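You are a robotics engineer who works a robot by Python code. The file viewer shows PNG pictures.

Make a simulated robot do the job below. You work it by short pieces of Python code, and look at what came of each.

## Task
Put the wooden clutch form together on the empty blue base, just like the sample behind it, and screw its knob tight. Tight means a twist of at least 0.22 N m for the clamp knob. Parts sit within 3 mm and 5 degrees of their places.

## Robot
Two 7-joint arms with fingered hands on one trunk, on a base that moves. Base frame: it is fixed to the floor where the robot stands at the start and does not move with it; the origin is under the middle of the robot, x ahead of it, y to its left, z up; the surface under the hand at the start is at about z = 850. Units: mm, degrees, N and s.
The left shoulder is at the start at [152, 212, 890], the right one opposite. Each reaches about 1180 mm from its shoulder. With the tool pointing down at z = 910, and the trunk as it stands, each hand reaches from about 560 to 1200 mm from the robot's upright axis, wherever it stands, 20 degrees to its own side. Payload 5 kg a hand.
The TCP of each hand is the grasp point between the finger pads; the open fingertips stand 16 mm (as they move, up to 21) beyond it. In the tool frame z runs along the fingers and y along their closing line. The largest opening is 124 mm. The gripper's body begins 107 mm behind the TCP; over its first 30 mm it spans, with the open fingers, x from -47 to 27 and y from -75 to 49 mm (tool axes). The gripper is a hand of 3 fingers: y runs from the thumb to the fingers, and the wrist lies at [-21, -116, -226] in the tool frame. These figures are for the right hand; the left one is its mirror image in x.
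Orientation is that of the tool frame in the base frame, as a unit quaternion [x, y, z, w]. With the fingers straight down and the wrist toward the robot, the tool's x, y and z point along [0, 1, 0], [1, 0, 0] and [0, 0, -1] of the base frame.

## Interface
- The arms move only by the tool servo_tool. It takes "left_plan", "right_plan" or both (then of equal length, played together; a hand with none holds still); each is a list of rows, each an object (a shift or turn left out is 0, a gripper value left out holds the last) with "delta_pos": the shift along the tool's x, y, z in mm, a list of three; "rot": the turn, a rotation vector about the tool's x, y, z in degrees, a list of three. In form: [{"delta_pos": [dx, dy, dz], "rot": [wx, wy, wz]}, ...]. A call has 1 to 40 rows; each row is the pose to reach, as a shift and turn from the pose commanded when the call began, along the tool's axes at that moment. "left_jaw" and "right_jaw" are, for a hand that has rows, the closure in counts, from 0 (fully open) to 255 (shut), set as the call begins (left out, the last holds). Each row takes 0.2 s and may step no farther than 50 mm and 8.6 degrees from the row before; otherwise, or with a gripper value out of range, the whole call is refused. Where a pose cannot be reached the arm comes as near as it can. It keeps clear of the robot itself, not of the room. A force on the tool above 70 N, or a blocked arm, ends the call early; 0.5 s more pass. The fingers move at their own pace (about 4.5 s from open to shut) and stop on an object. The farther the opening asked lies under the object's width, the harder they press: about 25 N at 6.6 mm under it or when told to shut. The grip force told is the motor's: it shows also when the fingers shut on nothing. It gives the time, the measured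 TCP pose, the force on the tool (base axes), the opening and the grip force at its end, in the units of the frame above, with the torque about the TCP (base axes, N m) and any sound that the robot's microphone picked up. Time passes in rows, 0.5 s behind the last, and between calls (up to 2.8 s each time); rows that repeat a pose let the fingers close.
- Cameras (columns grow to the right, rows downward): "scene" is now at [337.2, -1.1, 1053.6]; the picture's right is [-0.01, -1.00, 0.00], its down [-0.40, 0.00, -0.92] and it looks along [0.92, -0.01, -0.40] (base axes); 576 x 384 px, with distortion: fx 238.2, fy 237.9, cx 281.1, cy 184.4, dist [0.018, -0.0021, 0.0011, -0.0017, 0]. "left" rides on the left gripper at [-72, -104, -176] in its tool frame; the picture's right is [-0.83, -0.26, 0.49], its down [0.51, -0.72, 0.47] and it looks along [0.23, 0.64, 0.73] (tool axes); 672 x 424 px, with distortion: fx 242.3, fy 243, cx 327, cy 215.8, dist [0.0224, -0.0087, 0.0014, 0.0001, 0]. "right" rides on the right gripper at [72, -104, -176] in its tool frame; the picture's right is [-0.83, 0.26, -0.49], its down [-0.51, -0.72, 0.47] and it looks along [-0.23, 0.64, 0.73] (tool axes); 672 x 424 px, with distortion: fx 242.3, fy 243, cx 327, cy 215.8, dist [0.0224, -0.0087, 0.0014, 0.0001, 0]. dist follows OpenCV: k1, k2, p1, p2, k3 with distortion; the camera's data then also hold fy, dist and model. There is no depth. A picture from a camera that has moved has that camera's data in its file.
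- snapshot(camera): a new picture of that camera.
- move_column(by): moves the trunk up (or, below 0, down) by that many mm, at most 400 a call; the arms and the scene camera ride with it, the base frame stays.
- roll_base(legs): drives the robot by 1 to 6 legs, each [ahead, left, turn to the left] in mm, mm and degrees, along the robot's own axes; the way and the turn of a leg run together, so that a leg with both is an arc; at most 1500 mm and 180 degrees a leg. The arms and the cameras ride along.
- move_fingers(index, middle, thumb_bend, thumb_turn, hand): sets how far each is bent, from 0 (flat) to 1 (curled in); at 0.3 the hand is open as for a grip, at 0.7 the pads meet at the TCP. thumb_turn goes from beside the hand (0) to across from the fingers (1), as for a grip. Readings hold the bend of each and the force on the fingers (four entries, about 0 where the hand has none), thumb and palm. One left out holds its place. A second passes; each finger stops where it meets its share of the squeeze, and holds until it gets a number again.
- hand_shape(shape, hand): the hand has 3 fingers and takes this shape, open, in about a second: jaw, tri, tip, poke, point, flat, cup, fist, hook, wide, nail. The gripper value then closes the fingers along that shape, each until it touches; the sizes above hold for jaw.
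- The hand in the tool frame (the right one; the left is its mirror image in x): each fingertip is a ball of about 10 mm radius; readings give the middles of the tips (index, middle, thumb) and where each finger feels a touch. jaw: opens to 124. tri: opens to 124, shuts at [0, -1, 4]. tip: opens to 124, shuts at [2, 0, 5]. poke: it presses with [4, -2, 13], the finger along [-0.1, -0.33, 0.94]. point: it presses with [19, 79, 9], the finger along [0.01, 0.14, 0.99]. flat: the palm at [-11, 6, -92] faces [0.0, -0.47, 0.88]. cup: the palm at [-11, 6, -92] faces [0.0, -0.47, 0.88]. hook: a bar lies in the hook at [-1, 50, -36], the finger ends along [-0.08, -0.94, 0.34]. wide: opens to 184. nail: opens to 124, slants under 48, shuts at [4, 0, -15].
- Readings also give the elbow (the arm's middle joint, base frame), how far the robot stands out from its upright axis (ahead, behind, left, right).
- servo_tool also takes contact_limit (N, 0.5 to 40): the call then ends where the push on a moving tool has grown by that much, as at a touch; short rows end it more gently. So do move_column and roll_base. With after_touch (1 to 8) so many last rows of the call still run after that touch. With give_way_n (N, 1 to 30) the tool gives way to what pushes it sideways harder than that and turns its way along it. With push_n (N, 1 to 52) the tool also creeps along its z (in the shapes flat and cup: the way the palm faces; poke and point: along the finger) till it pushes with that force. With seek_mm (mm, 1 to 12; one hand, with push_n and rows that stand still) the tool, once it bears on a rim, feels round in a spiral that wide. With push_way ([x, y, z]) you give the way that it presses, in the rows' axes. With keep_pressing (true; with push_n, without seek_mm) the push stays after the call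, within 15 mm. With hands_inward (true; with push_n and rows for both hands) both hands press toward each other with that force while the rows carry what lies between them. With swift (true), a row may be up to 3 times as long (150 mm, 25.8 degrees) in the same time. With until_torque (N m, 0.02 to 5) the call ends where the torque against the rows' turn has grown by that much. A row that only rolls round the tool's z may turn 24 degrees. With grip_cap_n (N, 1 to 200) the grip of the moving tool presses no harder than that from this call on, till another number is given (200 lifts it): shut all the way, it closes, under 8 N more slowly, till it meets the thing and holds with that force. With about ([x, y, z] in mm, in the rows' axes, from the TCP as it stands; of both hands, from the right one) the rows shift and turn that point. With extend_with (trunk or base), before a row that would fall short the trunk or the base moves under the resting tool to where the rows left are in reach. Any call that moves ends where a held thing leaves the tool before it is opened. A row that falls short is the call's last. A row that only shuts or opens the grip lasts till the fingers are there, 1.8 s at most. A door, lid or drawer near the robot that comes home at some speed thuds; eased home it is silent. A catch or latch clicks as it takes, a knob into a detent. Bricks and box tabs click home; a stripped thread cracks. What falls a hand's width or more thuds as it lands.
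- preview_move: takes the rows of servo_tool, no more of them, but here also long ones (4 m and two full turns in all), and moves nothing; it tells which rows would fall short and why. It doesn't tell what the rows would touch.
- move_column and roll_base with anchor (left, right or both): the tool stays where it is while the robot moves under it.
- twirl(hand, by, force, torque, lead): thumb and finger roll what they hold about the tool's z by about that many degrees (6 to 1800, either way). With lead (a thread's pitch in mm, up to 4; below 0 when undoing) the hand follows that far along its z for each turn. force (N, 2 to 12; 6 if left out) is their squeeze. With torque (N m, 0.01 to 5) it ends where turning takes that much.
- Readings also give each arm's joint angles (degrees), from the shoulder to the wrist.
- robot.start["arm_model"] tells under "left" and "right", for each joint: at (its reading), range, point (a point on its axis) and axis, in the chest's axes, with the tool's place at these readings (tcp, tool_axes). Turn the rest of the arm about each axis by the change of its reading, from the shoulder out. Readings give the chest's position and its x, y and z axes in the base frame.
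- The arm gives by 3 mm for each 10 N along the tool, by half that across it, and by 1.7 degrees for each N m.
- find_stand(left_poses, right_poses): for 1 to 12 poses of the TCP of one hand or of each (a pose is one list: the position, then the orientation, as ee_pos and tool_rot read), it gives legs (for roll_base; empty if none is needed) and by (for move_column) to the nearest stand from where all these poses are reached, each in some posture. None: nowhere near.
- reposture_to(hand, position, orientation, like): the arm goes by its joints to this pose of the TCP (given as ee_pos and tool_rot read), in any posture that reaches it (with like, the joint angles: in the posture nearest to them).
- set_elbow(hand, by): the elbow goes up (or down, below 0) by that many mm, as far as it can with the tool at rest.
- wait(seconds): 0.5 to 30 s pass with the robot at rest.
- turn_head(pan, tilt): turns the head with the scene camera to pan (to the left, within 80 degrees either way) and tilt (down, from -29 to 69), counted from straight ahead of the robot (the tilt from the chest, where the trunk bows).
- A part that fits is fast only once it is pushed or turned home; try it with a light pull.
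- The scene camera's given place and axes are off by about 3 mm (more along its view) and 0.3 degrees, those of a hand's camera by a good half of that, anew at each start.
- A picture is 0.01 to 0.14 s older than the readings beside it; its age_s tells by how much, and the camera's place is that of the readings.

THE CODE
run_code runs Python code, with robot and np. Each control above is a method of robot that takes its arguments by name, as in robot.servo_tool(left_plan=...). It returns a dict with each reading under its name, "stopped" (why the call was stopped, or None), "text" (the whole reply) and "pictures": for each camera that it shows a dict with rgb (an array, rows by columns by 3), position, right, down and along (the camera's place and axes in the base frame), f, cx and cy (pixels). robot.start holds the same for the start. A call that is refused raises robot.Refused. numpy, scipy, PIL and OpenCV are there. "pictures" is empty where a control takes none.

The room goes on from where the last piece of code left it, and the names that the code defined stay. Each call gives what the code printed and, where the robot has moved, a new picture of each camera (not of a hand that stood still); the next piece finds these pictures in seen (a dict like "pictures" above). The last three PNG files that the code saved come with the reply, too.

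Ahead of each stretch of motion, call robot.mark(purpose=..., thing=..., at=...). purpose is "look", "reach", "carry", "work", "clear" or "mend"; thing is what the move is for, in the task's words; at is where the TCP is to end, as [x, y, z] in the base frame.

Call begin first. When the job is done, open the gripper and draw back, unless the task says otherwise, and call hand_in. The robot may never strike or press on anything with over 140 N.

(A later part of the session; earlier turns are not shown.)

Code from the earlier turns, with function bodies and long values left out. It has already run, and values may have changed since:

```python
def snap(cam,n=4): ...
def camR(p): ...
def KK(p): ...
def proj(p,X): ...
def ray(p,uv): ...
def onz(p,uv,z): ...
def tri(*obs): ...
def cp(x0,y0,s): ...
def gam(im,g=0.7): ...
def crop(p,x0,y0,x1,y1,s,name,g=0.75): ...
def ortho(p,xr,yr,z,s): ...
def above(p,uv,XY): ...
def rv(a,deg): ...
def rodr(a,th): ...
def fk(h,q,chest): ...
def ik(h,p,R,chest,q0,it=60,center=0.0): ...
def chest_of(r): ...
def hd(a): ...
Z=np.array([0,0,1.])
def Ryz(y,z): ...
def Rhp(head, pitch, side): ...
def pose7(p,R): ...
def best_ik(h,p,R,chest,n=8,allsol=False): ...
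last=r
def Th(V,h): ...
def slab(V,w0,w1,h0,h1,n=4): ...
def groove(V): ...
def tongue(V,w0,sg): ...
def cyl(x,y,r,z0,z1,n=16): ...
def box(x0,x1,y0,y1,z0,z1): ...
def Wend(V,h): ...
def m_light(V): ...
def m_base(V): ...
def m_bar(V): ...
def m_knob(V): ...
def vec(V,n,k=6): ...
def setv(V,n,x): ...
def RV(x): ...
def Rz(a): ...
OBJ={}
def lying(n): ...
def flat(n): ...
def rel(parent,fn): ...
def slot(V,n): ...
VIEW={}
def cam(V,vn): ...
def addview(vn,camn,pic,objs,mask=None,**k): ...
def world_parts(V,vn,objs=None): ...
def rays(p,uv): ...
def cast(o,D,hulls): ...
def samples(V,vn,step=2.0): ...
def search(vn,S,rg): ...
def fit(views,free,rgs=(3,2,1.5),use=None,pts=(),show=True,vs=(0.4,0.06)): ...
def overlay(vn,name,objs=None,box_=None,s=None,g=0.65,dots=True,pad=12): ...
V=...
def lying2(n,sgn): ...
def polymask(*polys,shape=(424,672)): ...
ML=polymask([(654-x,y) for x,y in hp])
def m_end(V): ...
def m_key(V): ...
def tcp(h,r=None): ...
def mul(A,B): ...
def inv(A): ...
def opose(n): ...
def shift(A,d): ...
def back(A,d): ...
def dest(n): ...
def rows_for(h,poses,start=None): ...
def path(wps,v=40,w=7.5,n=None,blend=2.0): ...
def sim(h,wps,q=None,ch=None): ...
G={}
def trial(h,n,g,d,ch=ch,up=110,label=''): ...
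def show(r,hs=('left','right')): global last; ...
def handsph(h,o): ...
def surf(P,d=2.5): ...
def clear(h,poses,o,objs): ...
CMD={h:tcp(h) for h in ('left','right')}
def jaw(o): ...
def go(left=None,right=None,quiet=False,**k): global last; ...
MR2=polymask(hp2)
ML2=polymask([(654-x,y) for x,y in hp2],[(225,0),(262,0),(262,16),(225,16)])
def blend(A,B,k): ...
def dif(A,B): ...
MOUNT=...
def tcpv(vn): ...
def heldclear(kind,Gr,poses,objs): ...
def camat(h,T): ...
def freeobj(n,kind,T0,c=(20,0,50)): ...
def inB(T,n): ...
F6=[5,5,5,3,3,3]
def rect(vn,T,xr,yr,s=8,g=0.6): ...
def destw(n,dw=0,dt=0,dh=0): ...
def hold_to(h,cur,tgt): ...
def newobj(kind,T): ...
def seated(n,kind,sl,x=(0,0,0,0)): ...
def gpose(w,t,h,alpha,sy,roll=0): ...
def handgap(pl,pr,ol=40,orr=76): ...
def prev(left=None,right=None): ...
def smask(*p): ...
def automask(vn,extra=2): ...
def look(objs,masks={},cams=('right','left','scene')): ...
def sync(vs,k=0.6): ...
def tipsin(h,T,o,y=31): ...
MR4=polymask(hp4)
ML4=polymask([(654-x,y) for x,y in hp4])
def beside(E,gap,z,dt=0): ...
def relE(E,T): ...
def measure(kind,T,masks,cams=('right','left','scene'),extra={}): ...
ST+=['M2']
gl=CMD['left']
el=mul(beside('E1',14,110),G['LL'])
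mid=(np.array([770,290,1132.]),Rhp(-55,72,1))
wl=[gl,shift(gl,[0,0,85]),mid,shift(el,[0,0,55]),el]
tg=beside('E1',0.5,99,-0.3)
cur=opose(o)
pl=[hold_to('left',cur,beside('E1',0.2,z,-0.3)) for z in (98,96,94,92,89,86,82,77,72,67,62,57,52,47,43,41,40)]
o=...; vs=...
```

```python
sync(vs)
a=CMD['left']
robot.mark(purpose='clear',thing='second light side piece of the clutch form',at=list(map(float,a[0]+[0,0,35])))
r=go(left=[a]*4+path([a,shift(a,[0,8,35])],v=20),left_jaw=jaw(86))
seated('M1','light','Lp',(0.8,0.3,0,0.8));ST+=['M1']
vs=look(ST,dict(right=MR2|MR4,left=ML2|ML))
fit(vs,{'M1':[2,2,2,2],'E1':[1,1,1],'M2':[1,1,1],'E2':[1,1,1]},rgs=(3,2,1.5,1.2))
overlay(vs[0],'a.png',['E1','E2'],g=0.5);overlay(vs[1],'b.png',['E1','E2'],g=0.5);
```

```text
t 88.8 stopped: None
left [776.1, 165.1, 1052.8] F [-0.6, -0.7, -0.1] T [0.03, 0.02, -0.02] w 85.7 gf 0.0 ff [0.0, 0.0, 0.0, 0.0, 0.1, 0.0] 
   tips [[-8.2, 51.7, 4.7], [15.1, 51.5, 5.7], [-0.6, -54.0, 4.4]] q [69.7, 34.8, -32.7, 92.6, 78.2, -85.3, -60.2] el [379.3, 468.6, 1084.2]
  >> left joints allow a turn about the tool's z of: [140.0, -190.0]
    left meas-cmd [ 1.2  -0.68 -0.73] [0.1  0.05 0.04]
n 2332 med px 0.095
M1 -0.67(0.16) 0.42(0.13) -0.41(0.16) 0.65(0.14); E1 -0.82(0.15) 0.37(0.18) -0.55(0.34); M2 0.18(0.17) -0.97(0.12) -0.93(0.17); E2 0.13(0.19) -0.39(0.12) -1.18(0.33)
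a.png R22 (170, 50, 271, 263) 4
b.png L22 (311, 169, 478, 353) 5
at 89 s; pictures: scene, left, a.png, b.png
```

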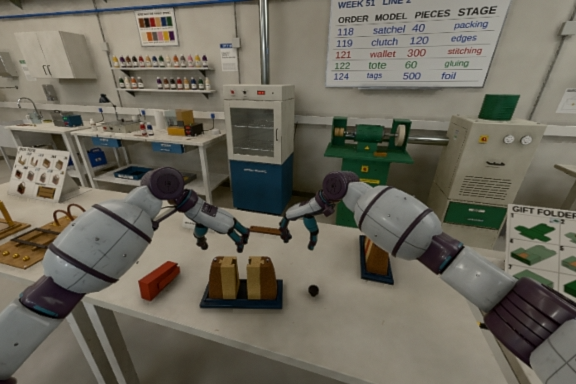

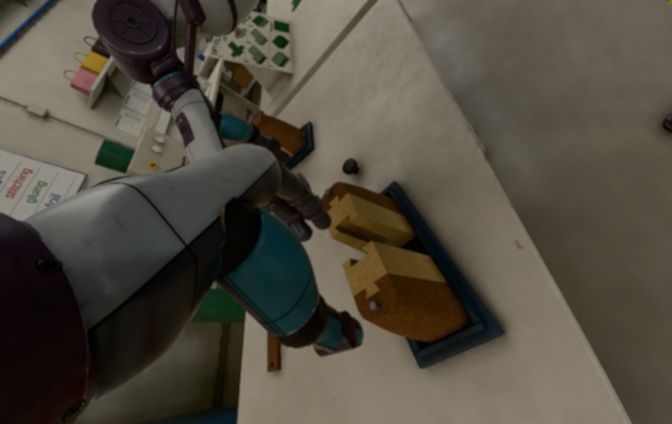

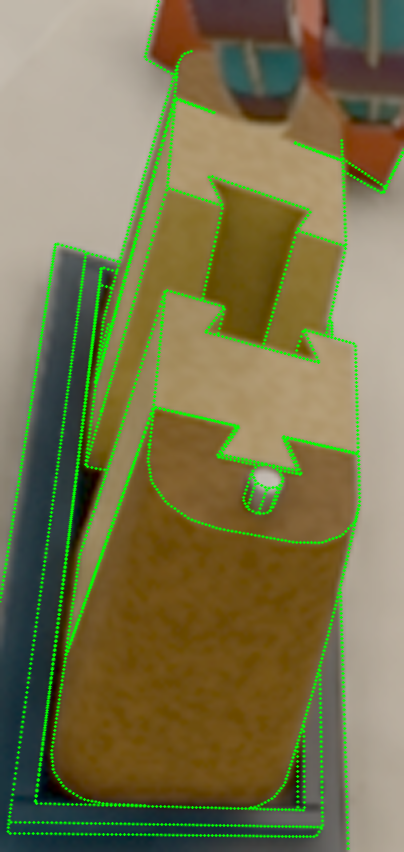

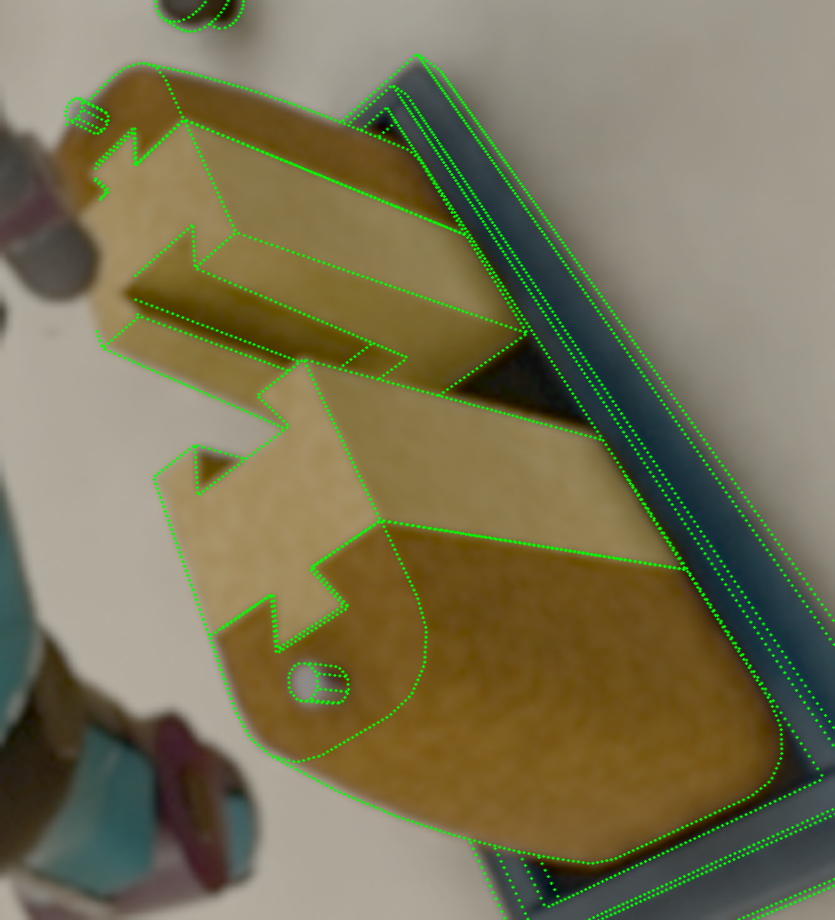

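```python
sync(vs,0.5)
def trial2(h,a,e,ch,n=10):
    best={}
    for mg,q,el_,wr_ in best_ik(h,a[0],a[1],ch,n,True):
        if q[5]>0: continue
        key=(q[4]>0,q[6]>0)
        if key in best: continue
        q0=q.copy();E=0;M=99
        for p,R in path([a,shift(a,[0,0,100]),shift(e,[0,0,100]),e]):
            q,err,m,pts=ik(h,p,R,ch,q,14,0.15);E=max(E,err);M=min(M,m)
        best[key]=(int(M) if E<1 else -1,int(mg),q0.round().astype(int).tolist(),q.round().astype(int).tolist())
    return max(best.values()) if best else None
ch=chest_of(last)
for dx,dy in ((100,0),(160,0),(160,80),(220,80)):
    c2=(ch[0]+[dx,dy,0],ch[1]);print('---',dx,dy)
    for al in (10,25,40):
        for sy in (1,-1):
            gk=gpose(0,0,104,al,sy);print(al,sy,trial2('left',mul(opose('K'),gk),mul(destw('K',0,0,40),gk),c2))
    for h in ('left','right'):
        print('bar',h,trial2(h,(np.array([1139,44,862.]),Ryz(hd(-13),-Z)),(np.array([779,114,1005.]),Ryz(hd(-2),-Z)),c2))
```

```text
--- 100 0
10 1 (8, 9, [58, -14, 26, 81, -64, -91, 34], [20, -1, -27, 119, -69, -71, 138])
10 -1 (9, 12, [91, 33, -79, 34, 112, -103, -104], [41, 54, -46, 126, 3, -21, -34])
25 1 (5, 13, [62, -9, 20, 68, -68, -100, 33], [24, -4, -26, 122, -60, -82, 120])
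25 -1 None
40 1 (2, 12, [69, -10, 26, 52, -82, -101, 31], [29, -9, -22, 121, -56, -94, 103])
40 -1 None
bar left (20, 16, [87, -2, -38, 19, 34, -47, 1], [83, 46, -70, 119, 41, -84, 66])
bar right None
--- 160 0
10 1 (2, 0, [47, 11, -4, 92, -31, -115, 49], [13, 0, -29, 125, -72, -71, 138])
10 -1 (4, 18, [89, 45, -81, 56, 116, -97, -95], [37, 59, -47, 134, -10, -24, -22])
25 1 (4, 11, [55, -12, 21, 81, -70, -101, 27], [17, -4, -28, 128, -63, -83, 119])
25 -1 (4, 6, [93, 34, -92, 38, 120, -108, -96], [58, 64, -63, 135, 13, -31, -22])
40 1 (2, 11, [60, -11, 22, 69, -80, -104, 24], [23, -10, -25, 129, -59, -94, 101])
40 -1 None
bar left (15, 39, [91, 16, -83, 51, 57, -47, 30], [93, 51, -84, 128, 42, -82, 77])
bar right (22, 25, [99, 2, -105, 42, 58, -54, 71], [107, 20, -99, 115, 48, -88, 101])
--- 160 80
10 1 (5, 10, [48, -13, 11, 93, -58, -103, 37], [17, -3, -38, 119, -78, -78, 141])
10 -1 (4, 21, [88, 42, -79, 62, 115, -93, -88], [44, 49, -56, 133, -12, -33, -25])
25 1 (2, 8, [54, -15, 14, 81, -70, -106, 31], [20, -8, -36, 122, -70, -87, 123])
25 -1 (5, 9, [90, 33, -85, 46, 117, -106, -86], [61, 53, -67, 134, 9, -42, -21])
40 1 (0, 6, [59, -17, 20, 68, -84, -107, 27], [24, -13, -33, 123, -65, -98, 106])
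40 -1 None
bar left (17, 31, [91, 8, -83, 45, 55, -48, 33], [98, 41, -90, 125, 42, -85, 85])
bar right (20, 33, [86, 11, -72, 50, 33, -63, 59], [103, 31, -95, 121, 44, -89, 95])
--- 220 80
10 1 (4, 9, [41, -13, 9, 103, -58, -106, 34], [11, -2, -41, 125, -82, -79, 142])
10 -1 (-1, 26, [86, 50, -80, 76, 116, -89, -83], [42, 52, -60, 140, -20, -38, -19])
25 1 (1, 7, [47, -16, 12, 92, -71, -108, 27], [13, -8, -40, 128, -74, -87, 122])
25 -1 (-1, 18, [94, 42, -96, 64, 126, -97, -81], [59, 55, -70, 142, 2, -46, -16])
40 1 (-1, 5, [110, 28, -126, 81, 83, -109, 107], [44, 11, -59, 130, -45, -115, 128])
40 -1 (1, 2, [90, 33, -91, 49, 123, -112, -77], [72, 55, -74, 140, 26, -49, -16])
bar left (9, 39, [90, 16, -85, 63, 48, -53, 45], [100, 41, -93, 133, 42, -88, 91])
bar right (14, 40, [83, 18, -74, 67, 31, -70, 66], [106, 30, -99, 129, 45, -91, 103])
at 89 s; pictures: none, as the robot has not moved
```

```python
G['K']=gpose(0,0,101,12,-1)
gl=mul(opose('K'),G['K'])
robot.mark(purpose='reach',thing='red key of the clutch form',at=list(map(float,gl[0])))
r=robot.roll_base(legs=[[130,30,0]],anchor='right');show(r);print(r['robot x, y, heading'],r['chest position'])
for h in CMD: print(dif(tcp(h),CMD[h]));CMD[h]=tcp(h)
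```

```text
t 92.3 stopped: None
left [903.5, 190.7, 1054.1] F [0.3, -0.3, -0.5] T [0.0, 0.02, -0.01] w 85.7 gf 0.1 ff [0.0, 0.0, 0.0, 0.0, 0.0, 0.0] 
   tips [[-8.2, 51.7, 4.7], [15.1, 51.5, 5.7], [-0.6, -54.0, 4.4]] q [69.7, 34.7, -32.7, 92.6, 78.2, -85.4, -60.2] el [509.5, 493.9, 1083.8]
right [843.4, -73.4, 1014.5] F [-0.9, -0.3, 0.0] T [0.02, 0.0, 0.02] w 65.0 gf 0.1 ff [0.1, 0.0, 0.0, 0.0, 0.0, 0.0] 
   tips [[8.4, 43.4, 4.8], [-14.8, 42.1, 4.9], [-0.3, -44.6, 3.6]] q [77.6, 43.3, -56.5, 102.2, 76.8, -68.0, -10.8] el [498.2, -491.6, 1140.0]
[126.6, 28.8, -0.2] [156.9, 28.0, 1324.2]
(array([128.05,  24.84,   0.68]), array([ 0.15, -0.07, -0.32]))
(array([-1.9 , -3.92,  1.42]), array([ 0.06, -0.01, -0.1 ]))
at 92 s; pictures: scene, right, left
```

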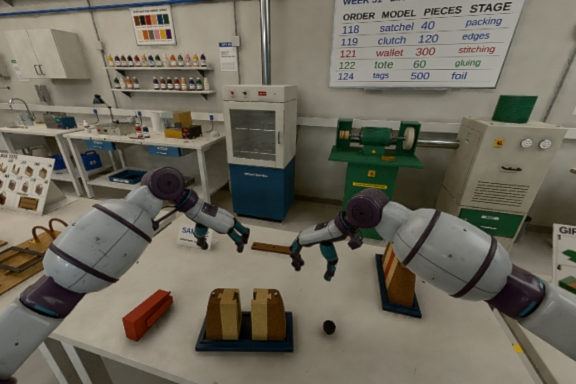

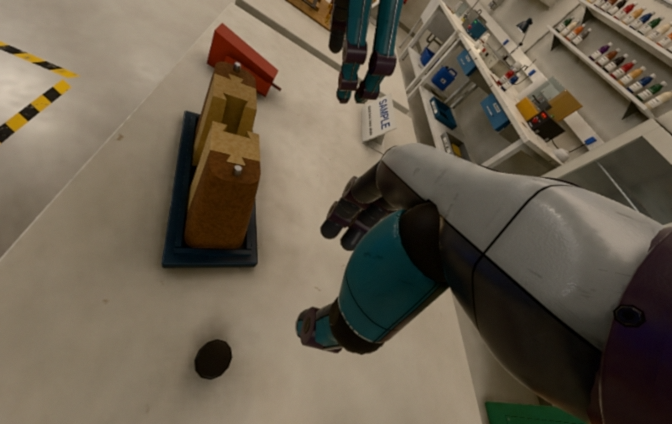

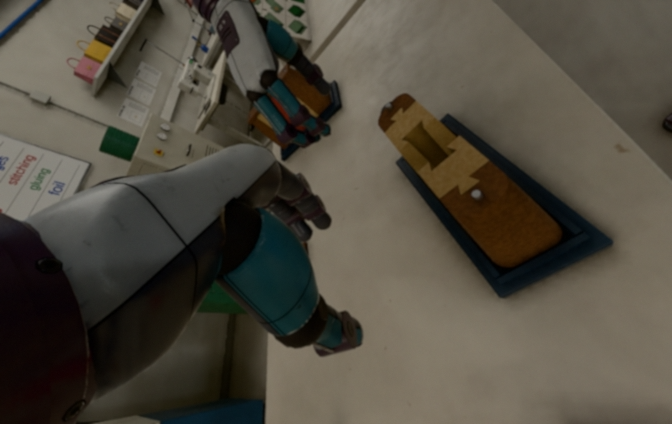

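```python
vs=look(ST,dict(right=MR2|MR4,left=ML2|ML))
fit(vs,{},rgs=(4,3,2,1.5),show=2,vs=(3,0.3))
for vn in vs: e=vec(V,'v_'+vn);print(VIEW[vn]['R0']@e[:3],VIEW[vn]['R0']@e[3:])
fit(vs+['R22','L22'],{'M1':[2,2,2,2],'E1':[1,1,1],'M2':[1,1,1],'E2':[1,1,1]},rgs=(2,1.5,1.2),vs=(2,0.2))
sync(vs,0.6)
pre=shift(back(gl,25),[0,0,30]);el=mul(destw('K',0,0,140),G['K'])
wl=[CMD['left'],shift(pre,[0,-20,50]),pre]
rest=[gl,shift(gl,[-10,0,90]),shift(el,[0,110,15]),el,shift(el,[0,0,-95])]
sim('left',wl+rest);prev(left=wl[1:]+rest)
pl=path(wl,v=32,w=6);print(len(pl),clear('left',pl+[gl],86,['K','E1']))
print(onz(cam(V,'R0'),cp(0,0,4)(555,110),849.4),onz(cam(V,'S1'),(173,209),849.4))
```

```text
n 2595 med px 0.107
v_R23 0.64(0.18) -0.69(0.15) 0.40(0.15) 0.03(0.02) -0.03(0.03) 0.02(0.02); v_L23 0.31(0.18) 0.86(0.19) 1.11(0.17) 0.02(0.03) 0.11(0.03) -0.12(0.03); v_S23 -1.52(0.61) -0.17(0.85) 0.24(0.48) -0.02(0.07) 0.07(0.04) -0.07(0.03)
[0.7  0.65 0.35] [0.03 0.03 0.02]
[ 0.83 -0.02 -1.18] [0.   0.16 0.03]
[0.32 1.51 0.06] [-0.09  0.02 -0.04]
n 4283 med px 0.096
M1 -1.07(0.14) 0.40(0.09) -0.36(0.11) 0.66(0.10); E1 -1.15(0.13) 0.16(0.10) -0.11(0.19); M2 -0.23(0.15) -0.98(0.08) -0.91(0.12); E2 -0.35(0.17) -0.38(0.09) -0.93(0.27)
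1 err 0.0 margin 8 [  92.   40.  -71.   55.  111. -107.  -86.] elbow [ 554.  517. 1214.] wrist [ 991.  451. 1193.]
2 err 0.0 margin 10 [  92.   39.  -77.   50.  113. -103.  -92.] elbow [ 555.  513. 1207.] wrist [ 991.  471. 1143.]
3 err 0.0 margin 13 [  89.   38.  -78.   47.  113. -100.  -96.] elbow [ 553.  506. 1186.] wrist [ 984.  474. 1090.]
4 err 0.0 margin 12 [  94.   43.  -79.   57.  117. -103.  -88.] elbow [ 539.  541. 1229.] wrist [ 974.  474. 1180.]
5 err 0.0 margin 9 [ 48.  73. -43. 135.  17. -19. -28.] elbow [ 281.  689. 1187.] wrist [ 562.  347. 1189.]
6 err 0.0 margin 8 [ 52.  56. -49. 136.  13. -35. -33.] elbow [ 357.  620. 1088.] wrist [ 562.  237. 1174.]
7 err 0.0 margin 9 [ 41.  53. -48. 130.   2. -27. -32.] elbow [ 318.  604. 1040.] wrist [ 562.  237. 1079.]
every row is in reach
11 {'K': (6.6, 11, [-0.0, -48.0, -12.0]), 'table': (8.8, 11, [16.0, 53.0, 7.0])}
[1142.71  317.87  849.4 ] [1179.53  463.7   849.4 ]
at 92 s; pictures: scene
```

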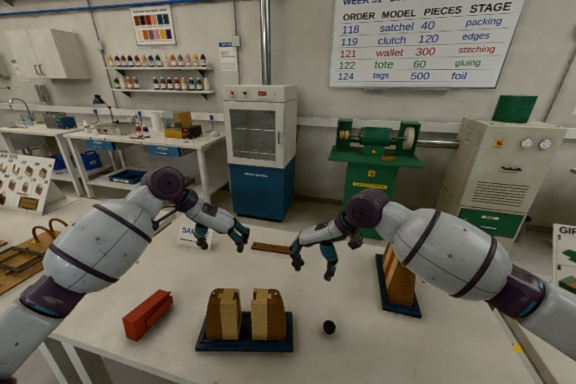

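```python
r=go(left=pl)
vs=look(ST,dict(left=ML2|ML),cams=('left','scene'))
fit(vs,{},rgs=(4,3,2,1.5),show=2);print(dif(tcpv(vs[0]),CMD['left']))
overlay(vs[0],'a.png',g=0.5);
```

```text
t 95.0 stopped: None
left [869.9, 392.1, 934.2] F [0.1, 0.2, 0.4] T [0.05, -0.03, -0.03] w 85.8 gf 0.0 ff [0.0, 0.1, 0.0, 0.1, 0.0, 0.0] 
   tips [[-8.2, 51.7, 4.7], [15.1, 51.5, 5.7], [-0.6, -54.0, 4.4]] q [85.8, 37.5, -62.3, 49.9, 102.9, -108.5, -90.2] el [551.1, 506.8, 1174.5]
  >> left joints allow a turn about the tool's z of: [70.0, -270.0]
    left meas-cmd [-0.72  0.3   0.09] [0.09 0.12 0.1 ]
n 812 med px 0.108
v_L24 0.00(0.70) 0.00(0.70) 0.00(0.70) 0.00(0.13) 0.00(0.13) 0.00(0.13); v_S24 0.03(0.46) -0.11(0.51) 0.19(0.35) -0.01(0.04) -0.00(0.03) -0.02(0.03)
(array([1.34, 0.9 , 0.07]), array([-0.02, -0.  ,  0.19]))
a.png L24 (68, 33, 463, 329) 3
at 95 s; pictures: scene, left, a.png
```

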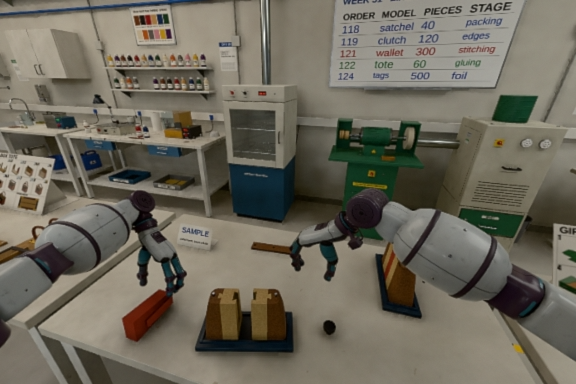

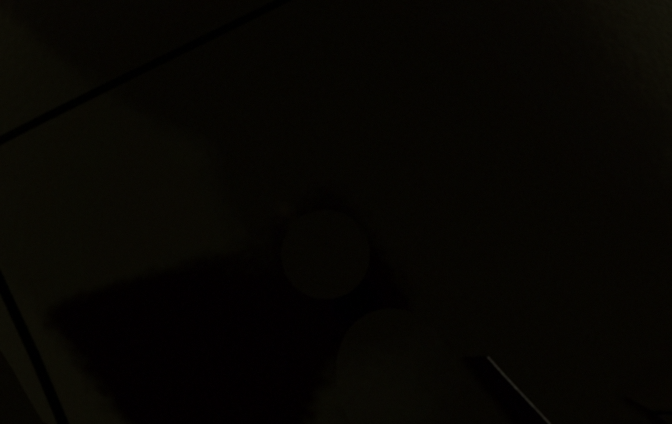

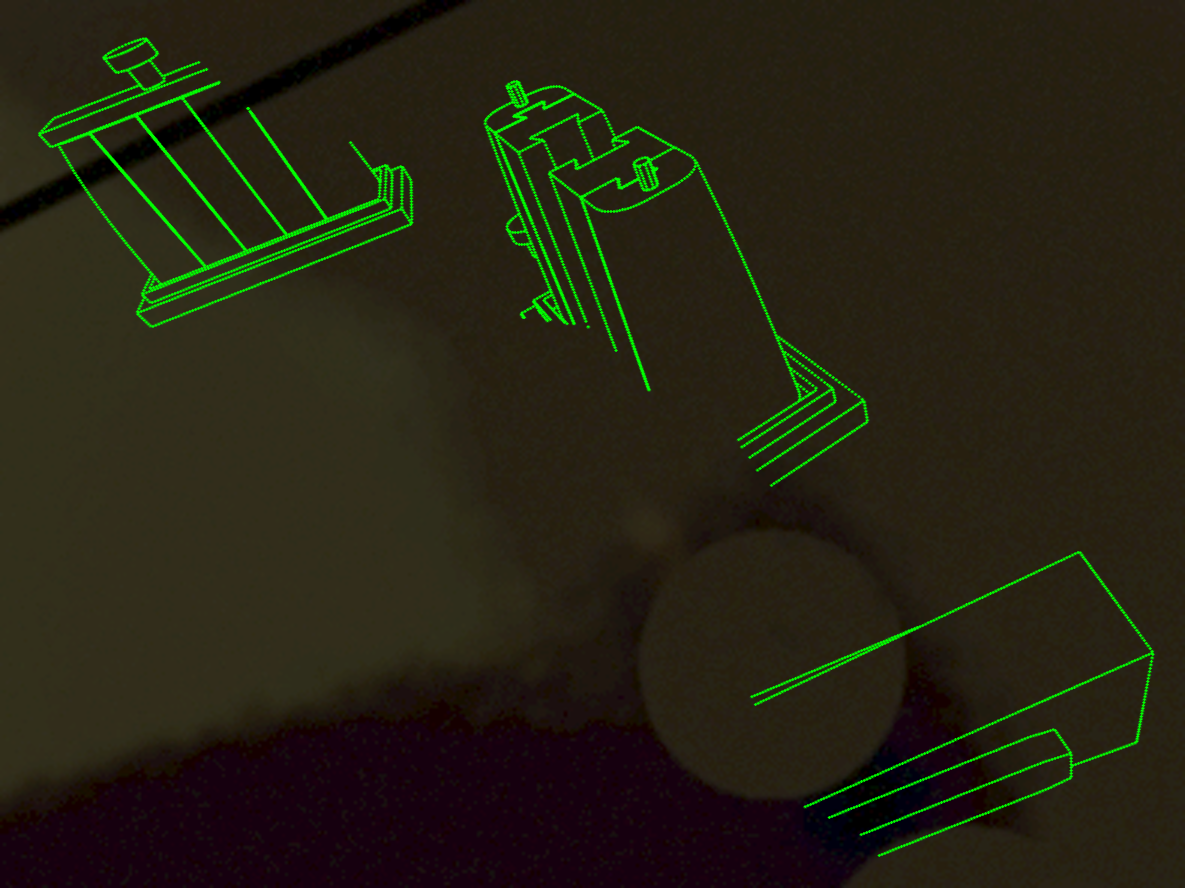

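```python
del VIEW['L24']
def camgap(h,q):
    p,R,pts,ax=fk(h,q,chest_of(last));c=p+R@MOUNT[h][0]-pts[5];s=c@ax[4];return round(float(s)),round(float(np.linalg.norm(c-s*ax[4])))
print(camgap('left',last['left_joint angles']),camgap('left',[86.6, 10.1, -36.9, 45.9, 93.2, -110.7, -45.5]),camgap('left',[109.6, 23.4, -76.9, 57.6, 128.6, -92.0, -46.2]))
for al in (12,5,0,-8):
    g_=mul(opose('K'),gpose(0,0,101,al,-1));q=ik('left',g_[0],g_[1],chest_of(last),last['left_joint angles'],30)[0];print(al,q.round(),camgap('left',q))
CMD['left']=blend(CMD['left'],tcp('left'),0.3)
G['K']=gpose(-1.5,0,101,0,-1);gl=mul(opose('K'),G['K'])
print(tipsin('left',gl,opose('K'),37))
pl=path([CMD['left'],back(gl,15),gl],v=14,w=4);print(clear('left',pl,86,['K']))
el=mul(destw('K',0,0,140),G['K']);rest=[gl,shift(gl,[-10,0,90]),shift(el,[0,110,15]),el,shift(el,[0,0,-95])]
if prev(left=rest): r=go(left=pl)
```

```text
(103, 25) (92, 53) (83, 66)
12 [  83.   37.  -63.   48.  102. -106.  -94.] (101, 33)
5 [  80.   41.  -61.   56.  103. -100.  -95.] (98, 41)
0 [ 78.  44. -59.  60. 103. -96. -96.] (95, 47)
-8 [ 75.  48. -57.  67. 104. -89. -98.] (89, 58)
[[-38.5  -0.2  92.4]
 [-38.5  -0.2 116.3]
 [ 35.5   1.2 100.8]]
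{'K': (5.2, 6, [-0.0, -48.0, -12.0]), 'table': (12.0, 6, [16.0, 53.0, 7.0])}
every row is in reach
t 96.7 stopped: None
left [865.0, 394.1, 882.1] F [-0.3, -1.2, 0.2] T [-0.04, -0.02, 0.04] w 85.8 gf 0.1 ff [0.0, 0.0, 0.0, 0.0, 0.0, 0.1] 
   tips [[-8.2, 51.7, 4.7], [15.1, 51.5, 5.7], [-0.6, -54.0, 4.4]] q [78.1, 43.2, -58.0, 60.1, 102.5, -96.6, -95.6] el [507.1, 544.6, 1141.0]
  >> left joints allow a turn about the tool's z of: [80.0, -250.0]
    left meas-cmd [2.7  0.88 1.7 ] [-0.07 -0.01 -0.03]
at 97 s; pictures: scene, left
```

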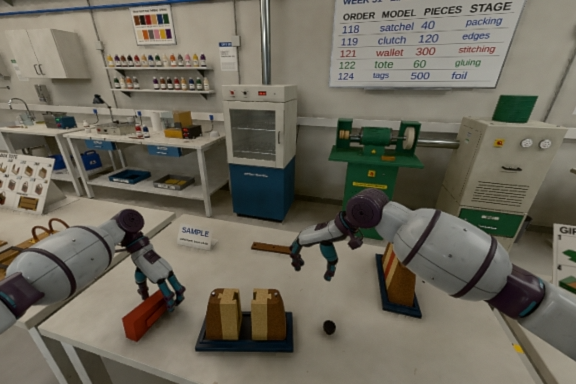

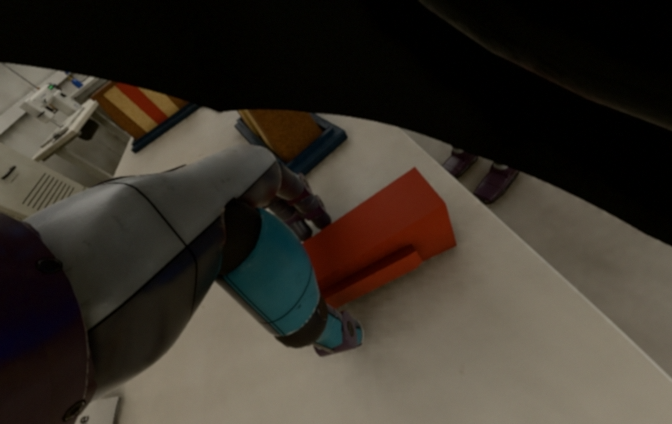

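```python
vs=look(ST,dict(left=ML2|ML|polymask([(0,0),(672,0),(672,255),(520,178),(400,130),(200,115),(0,70)])),cams=('left',))
fit(vs,{},rgs=(4,3,2,1.5),show=2);print(dif(tcpv(vs[0]),CMD['left']));sync(vs,0.7)
print(tipsin('left',CMD['left'],opose('K'),37))
a=(gl[0]-0.5*opose('K')[1][:,2],CMD['left'][1])
r=go(left=[a]*8,left_jaw=255)
```

```text
n 616 med px 0.1
v_L25 -0.05(0.19) 0.20(0.23) -0.46(0.24) -0.09(0.06) 0.08(0.03) -0.02(0.05)
(array([3.26, 2.18, 1.88]), array([-0.17,  0.01,  0.05]))
[[-36.64   1.26  93.9 ]
 [-36.64   1.27 117.8 ]
 [ 37.36   2.55 102.29]]
t 98.7 stopped: None
left [860.7, 391.7, 878.5] F [-0.1, 0.2, -0.2] T [-0.01, -0.02, -0.01] w 53.4 gf 25.3 ff [12.3, 6.1, 0.1, 0.0, 18.7, 0.0] 
   tips [[-9.1, 33.8, 5.6], [15.6, 33.6, 5.6], [0.3, -39.8, 3.5]] q [77.6, 43.6, -57.9, 61.1, 102.5, -96.3, -95.2] el [498.9, 547.8, 1141.2]
  >> left_mean force: [-0.08, -0.06, -0.01]
  >> left_touch: [[-8.6, 27.2, 4.6], [15.3, 27.9, 4.4], [0.0, -31.8, 3.6]]
  >> right_mean force: [-0.09, 0.11, -0.04]
  >> left joints allow a turn about the tool's z of: [80.0, -250.0]
    left meas-cmd [-1.13 -1.69 -1.94] [ 0.03 -0.01 -0.05]
at 99 s; pictures: scene, left
```

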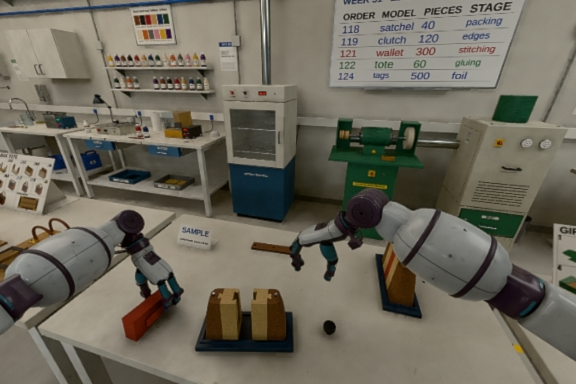

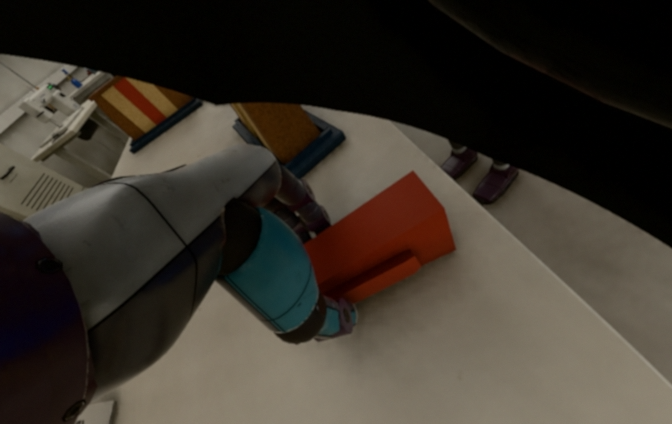

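```python
CMD['left']=blend(CMD['left'],tcp('left'),0.5)
G['K']=mul(inv(opose('K')),CMD['left']);gl=CMD['left']
def keyat(w,z,roll,t=-0.3,yaw=-0.63): return mul(opose('B'),(np.array([w,t,V['bh']+0.7+z]),Rz(yaw)@RV([0,roll,0])))
el=mul(keyat(-2.5,135,4),G['K'])
wl=[gl,shift(gl,[-10,0,90]),(el[0]+[0,130,18],blend(gl,el,0.85)[1]),shift(el,[0,10,22]),el]
pl=path(wl,v=32,w=6);print(len(pl))
hc=heldclear('key',G['K'],pl,['E1','M1','M2']);print(hc,clear('left',pl,54,['E1','M1','M2']),min(handgap(pl,[CMD['right']]*len(pl),54,66)))
if prev(left=pl) and hc['E1'][0]>10:
    robot.mark(purpose='carry',thing='red key of the clutch form',at=list(map(float,mul(keyat(0,46,0),G['K'])[0])))
    r=go(left=pl)
    ST.remove('K')
    o=newobj('key',mul(tcp('left'),inv(G['K'])))
    vs=look(ST+[o],dict(right=MR2|MR4,left=ML4|ML2))
    fit(vs,{o:F6},rgs=(4,3,2,1.5,1.2),show=2);print(inB(opose(o),'K'))
    overlay(vs[0],'a.png',[o,'M2'],g=0.5);overlay(vs[1],'b.png',[o,'M1','M2'],g=0.5);overlay(vs[2],'c.png',[o,'B','E1']);
```

```text
24
{'E1': (np.float64(14.8), 18), 'M1': (np.float64(8.5), 23), 'M2': (np.float64(10.9), 23), 'z': [857, 879, 910, 931, 939, 940, 941, 943, 945, 948, 952, 957, 963, 970, 978, 987, 997, 1006, 1012, 1014, 1017, 1014, 1005, 998]} {'table': (19.6, 0, [16.0, 37.0, 7.0])} 113
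every row is in reach
t 104.0 stopped: None
left [775.3, 118.2, 1099.6] F [0.9, 0.5, -1.7] T [-0.01, 0.01, -0.01] w 51.2 gf 25.1 ff [15.4, 8.4, 0.0, 0.0, 24.0, 0.0] 
   tips [[-9.4, 32.9, 4.8], [15.2, 34.0, 3.9], [-1.3, -40.6, 3.0]] q [29.9, 43.6, -28.8, 133.8, 13.7, -23.2, -55.5] el [275.9, 556.4, 970.9]
  >> left_touch: [[-8.1, 26.9, 5.2], [14.9, 27.3, 4.0], [-0.9, -32.5, 3.9]]
  >> left joints allow a turn about the tool's z of: [130.0, -90.0]
    left meas-cmd [-0.42  1.82 -0.98] [-0.06  0.2   0.01]
n 3271 med px 0.092
o32 0.88(0.11) -0.70(0.08) -0.95(0.12) -0.37(0.13) -0.52(0.08) -0.15(0.12); v_R26 1.01(0.21) 1.08(0.31) 0.48(0.19) -0.01(0.05) 0.02(0.04) 0.02(0.04); v_L26 0.07(0.08) -1.30(0.09) -0.53(0.10) 0.01(0.01) 0.23(0.03) -0.10(0.03); v_S26 0.05(0.53) -0.11(0.53) -0.17(0.44) -0.01(0.04) -0.03(0.03) -0.06(0.04)
(array([ -1.79,  -0.78, 133.91]), array([-0.32,  4.42, -0.78]))
a.png R26 (174, 0, 317, 223) 4
b.png L26 (307, 26, 672, 314) 3
c.png S26 (182, 233, 305, 364) 7
at 104 s; pictures: scene, left, a.png, b.png, c.png
```

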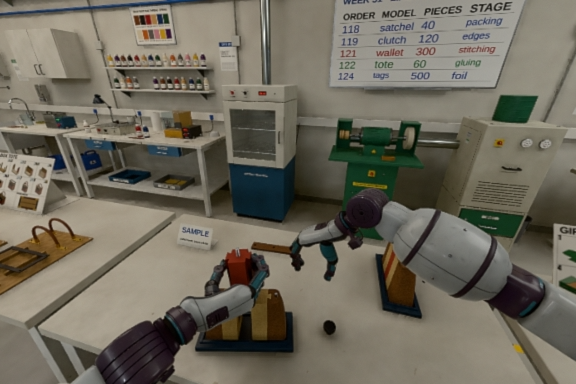

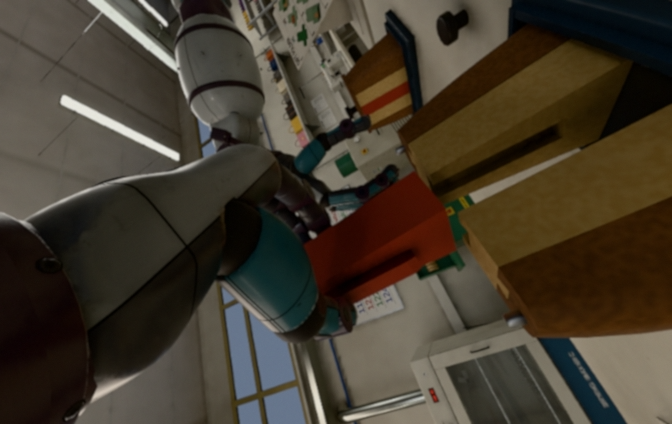

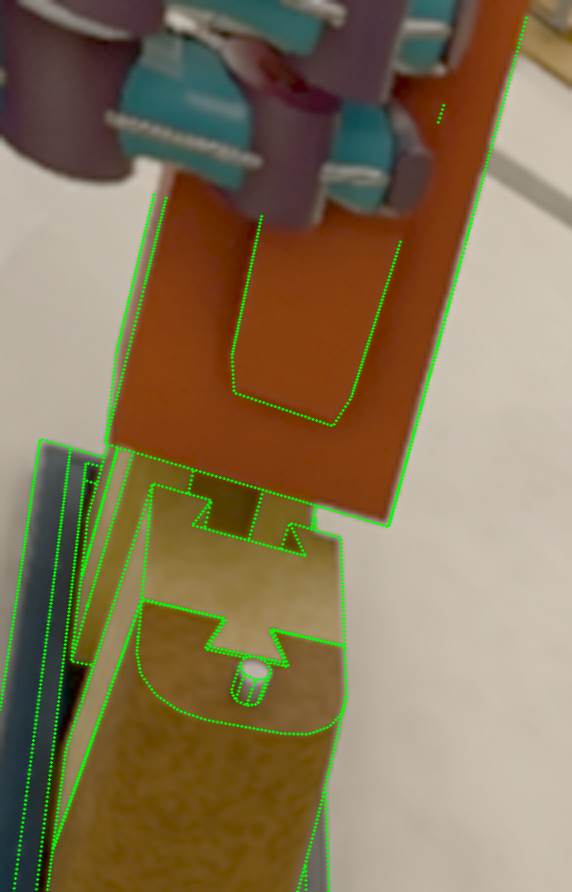

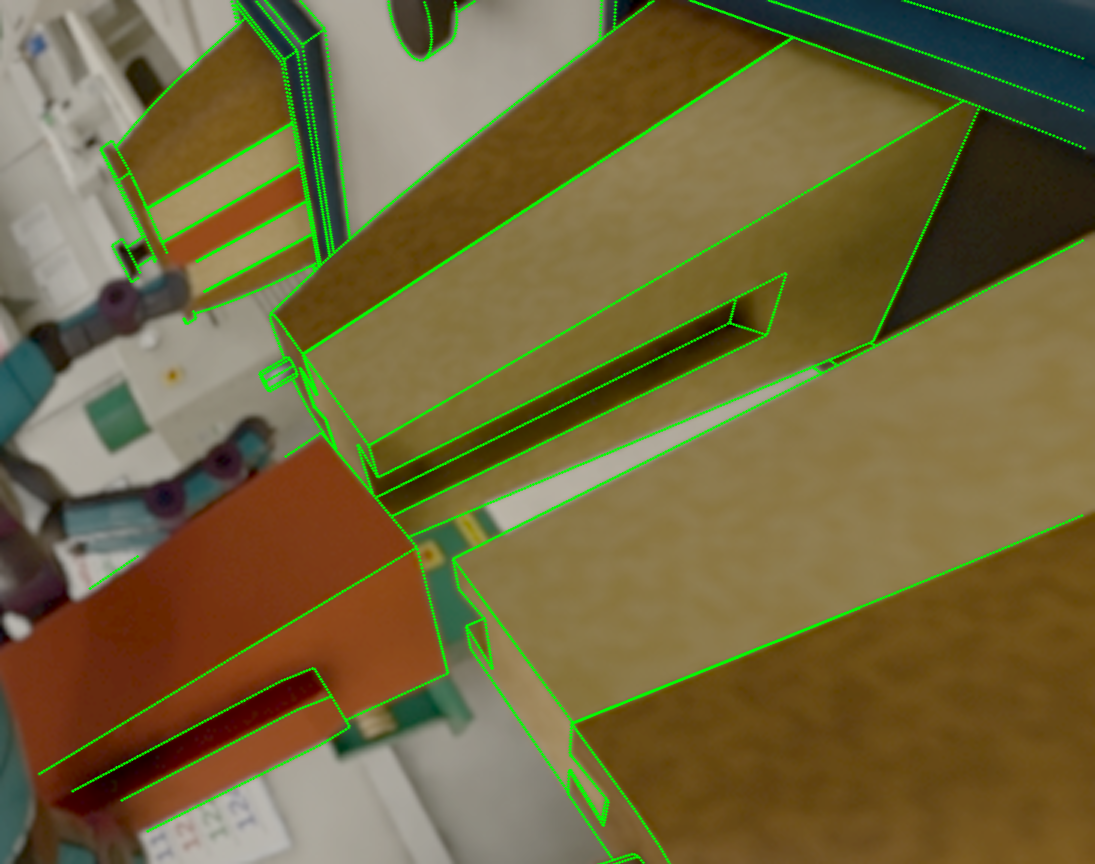

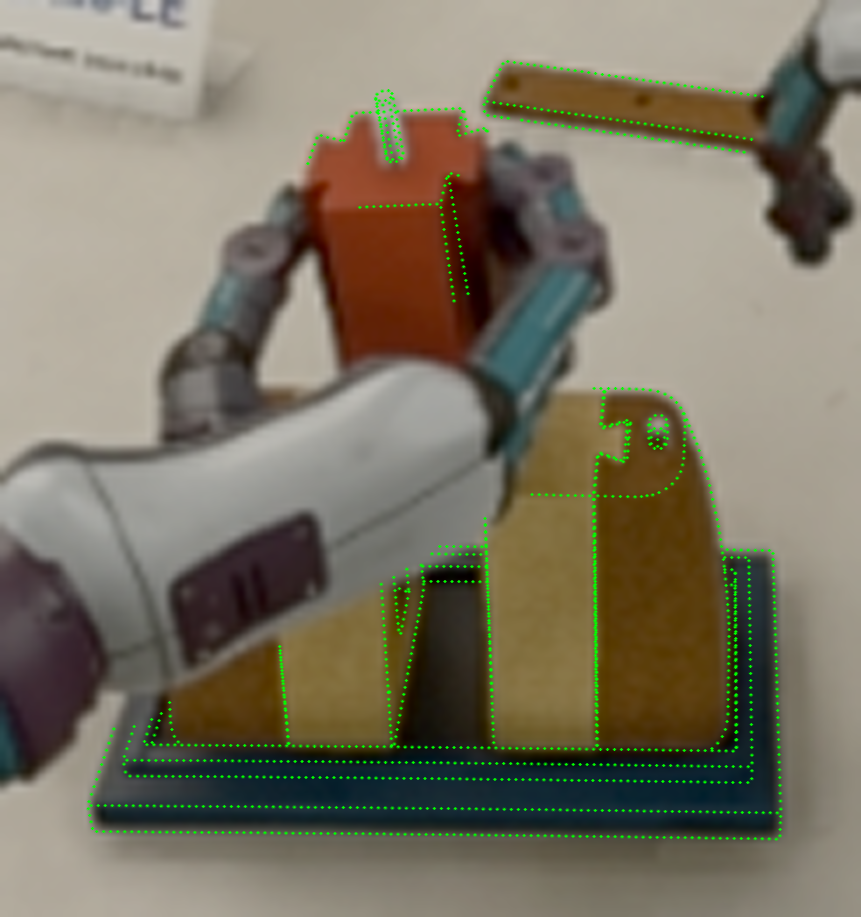

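```python
FORM={'M1':[1,1,1,0.5],'E1':[1,1,1,0.5],'M2':[1,1,1,0.5],'E2':[1,1,1,0.5]}
fit(vs+['R23','L23','L22'],{o:F6,**FORM},rgs=(1.5,1.2));print(inB(opose(o),'K'))
sync(vs);cur=opose(o)
f1=V['Wk']/2+V['gap']+V['M1.0'];f2=-V['Wk']/2-V['gap']+V['M2.0'];print(f1,f2,f1-f2)
w1=f1-20-2.0;w2=f2+20+1.6
seq=[(w1,131,5.3),(w1,127.5,6),(w1,125.2,6),(w1,124.6,6),(w1+1.5,124.6,6),(w1+3,124.6,6),(w2,124.6,6)]
robot.mark(purpose='work',thing='red key of the clutch form',at=list(map(float,hold_to('left',cur,keyat(0,46,0))[0])))
r=go(left=[hold_to('left',cur,keyat(*s)) for s in seq],contact_limit=6)
def half(n,members):
    setv(V,n,np.zeros(6));c=mul(opose('B'),(np.array([110*(1 if members[0]=='M1' else -1),0,V['bh']]),np.eye(3)));out=[]
    for m in members:
        T0=mul(inv(c),opose(m));OBJ[n+m]=(OBJ[m][0],lambda V,v=None,T0=T0,c=c:mul(mul(c,(vec(V,n)[:3],RV(vec(V,n)[3:]))),T0));out.append(n+m)
    return out
def measure_key(T):
    o=newobj('key',T);ha=half('a'+o,['M1','E1']);hb=half('b'+o,['M2','E2'])
    vs=look([x for x in ST if x not in FORM]+ha+hb+[o],dict(right=MR2|MR4,left=ML4|ML2))
    fit(vs,{o:F6,'a'+o:[1,1,.1,.3,1,1],'b'+o:[1,1,.1,.3,1,1]},rgs=(4,3,2,1.5,1.2));print('key',inB(opose(o),'K'))
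    for m,s in ((ha[0],1),(hb[0],-1)):
        A=mul(inv(opose(o)),opose(m));print(m,'top lip corners in key frame',[A[0]+A[1]@[0,t,V['H']] for t in (-24,24)])
    overlay(vs[1],'a.png',box_=(330,90,600,340),g=0.5)
    return o,vs
o,vs=measure_key(keyat(*seq[-1]))
```

```text
n 5983 med px 0.089
o32 0.87(0.14) -0.62(0.13) -1.10(0.15) -0.39(0.13) -0.52(0.08) -0.13(0.12); M1 -1.02(0.11) 0.43(0.08) -0.34(0.10) 0.54(0.11); E1 -1.01(0.10) 0.17(0.09) 0.02(0.10) 0.62(0.13); M2 -0.15(0.11) -0.97(0.07) -0.91(0.08) 0.47(0.12); E2 -0.35(0.12) -0.38(0.09) -1.12(0.24) 0.83(0.13)
(array([ -1.72,  -0.77, 133.77]), array([-0.31,  4.44, -0.76]))
19.077084500166976 -20.253607658542148 39.33069215870913
t 105.7 stopped: None
left [774.5, 122.1, 1089.9] F [0.3, -0.3, -2.9] T [-0.05, -0.02, -0.01] w 50.9 gf 25.1 ff [15.9, 8.0, 0.0, 0.1, 23.4, 0.0] 
   tips [[-9.0, 33.8, 5.8], [15.4, 34.6, 5.1], [-1.3, -40.6, 3.0]] q [28.0, 43.1, -27.8, 133.0, 13.0, -21.2, -55.1] el [267.2, 554.3, 967.5]
  >> left_touch: [[-8.6, 27.0, 5.0], [15.0, 26.6, 4.7], [-0.6, -33.3, 3.8]]
  >> left joints allow a turn about the tool's z of: [130.0, -90.0]
    left meas-cmd [-1.27 -0.89 -1.14] [ 0.17 -0.22  0.3 ]
n 3203 med px 0.084
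o33 -0.63(0.21) -1.40(0.20) -0.87(0.16) -0.79(0.15) 0.45(0.10) 0.37(0.14); ao33 0.21(0.17) 0.05(0.19) -0.03(0.09) 0.01(0.11) 0.07(0.05) -0.02(0.07); bo33 0.06(0.19) -0.08(0.14) 0.00(0.08) -0.11(0.08) 0.04(0.09) -0.00(0.08)
key (array([ -0.73,   0.48, 124.78]), array([ 0.43,  6.8 , -0.24]))
ao33M1 top lip corners in key frame [array([ 19.83, -23.87,   3.71]), array([19.95, 24.13,  3.38])]
bo33M2 top lip corners in key frame [array([-19.06,  22.62,  -1.51]), array([-19.65, -25.37,  -1.13])]
a.png L27 (330, 90, 600, 340) 4
at 106 s; pictures: scene, left, a.png
```

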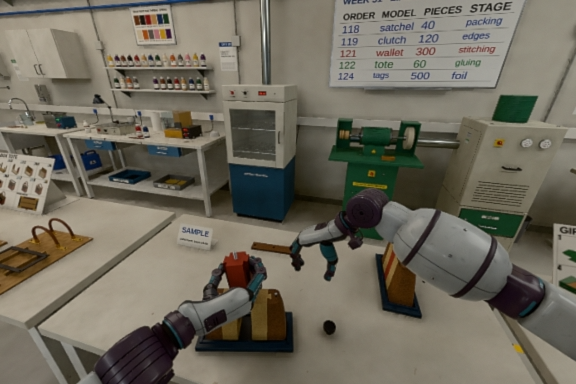

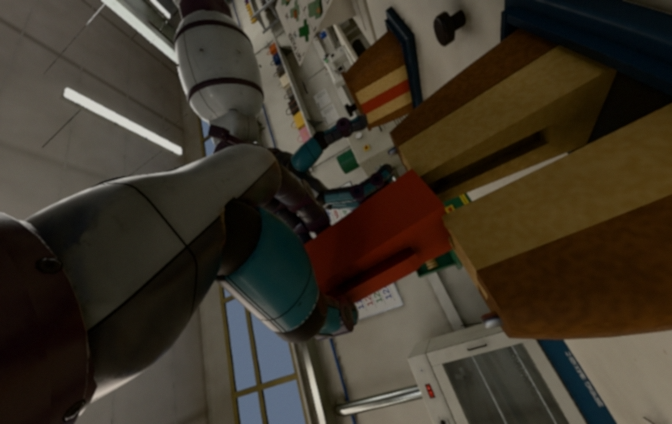

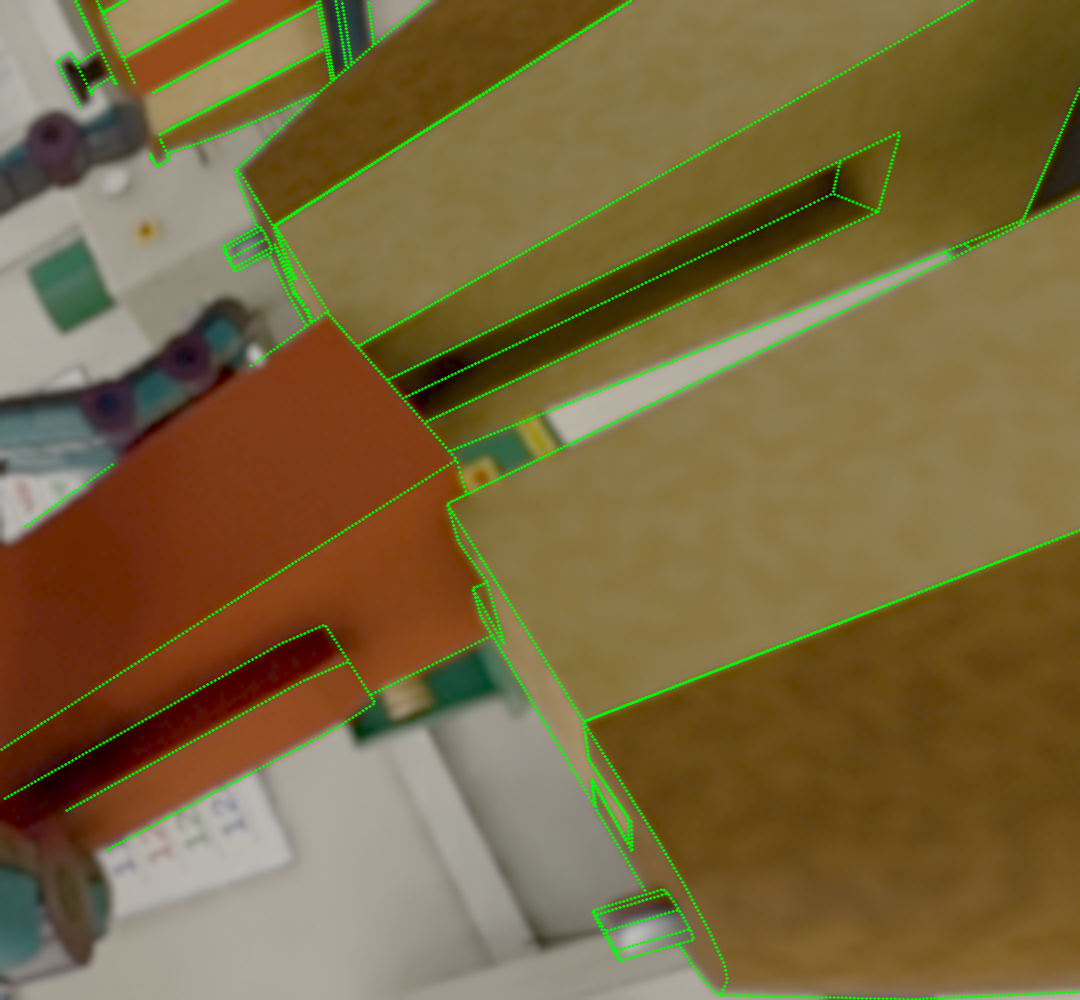

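```python
Wd=opose('B')[1][:,0];Td=opose('B')[1][:,1]
a=CMD['left']
r=go(left=[shift(a,Wd*x-Td*x*0.15) for x in (1.2,2.4,3.5)],contact_limit=6)
o,vs=measure_key(keyat(1,124.8,7.5))
```

```text
t 106.7 stopped: None
left [776.4, 124.9, 1091.8] F [-0.5, -1.1, -3.5] T [-0.07, 0.01, 0.04] w 50.7 gf 24.8 ff [15.9, 8.1, 0.0, 0.0, 23.5, 0.0] 
   tips [[-9.0, 33.8, 5.8], [15.4, 34.6, 5.1], [-1.6, -39.9, 4.2]] q [27.9, 43.5, -27.5, 133.0, 13.2, -20.9, -54.8] el [261.7, 556.4, 965.2]
  >> left_touch: [[-9.2, 26.6, 4.1], [15.8, 26.8, 5.2], [-1.4, -32.2, 4.4]]
  >> left joints allow a turn about the tool's z of: [130.0, -90.0]
    left meas-cmd [ 0.   -1.57  0.76] [ 0.09 -0.22  0.38]
n 3219 med px 0.089
o38 -0.26(0.21) 0.57(0.19) 0.26(0.15) 0.42(0.15) 0.50(0.10) 0.33(0.14); ao38 0.64(0.18) 0.15(0.21) -0.05(0.09) 0.07(0.13) 1.07(0.06) 0.07(0.07); bo38 0.15(0.19) -0.08(0.14) 0.03(0.08) -0.09(0.08) 0.00(0.09) -0.02(0.08)
key (array([  1.89,   0.26, 125.58]), array([ 0.54,  7.1 , -0.27]))
ao38M1 top lip corners in key frame [array([ 19.79, -23.82,   4.58]), array([19.81, 24.18,  4.2 ])]
bo38M2 top lip corners in key frame [array([-21.55,  22.75,  -2.68]), array([-22.14, -25.25,  -2.24])]
a.png L28 (330, 90, 600, 340) 4
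at 107 s; pictures: scene, left, a.png
```

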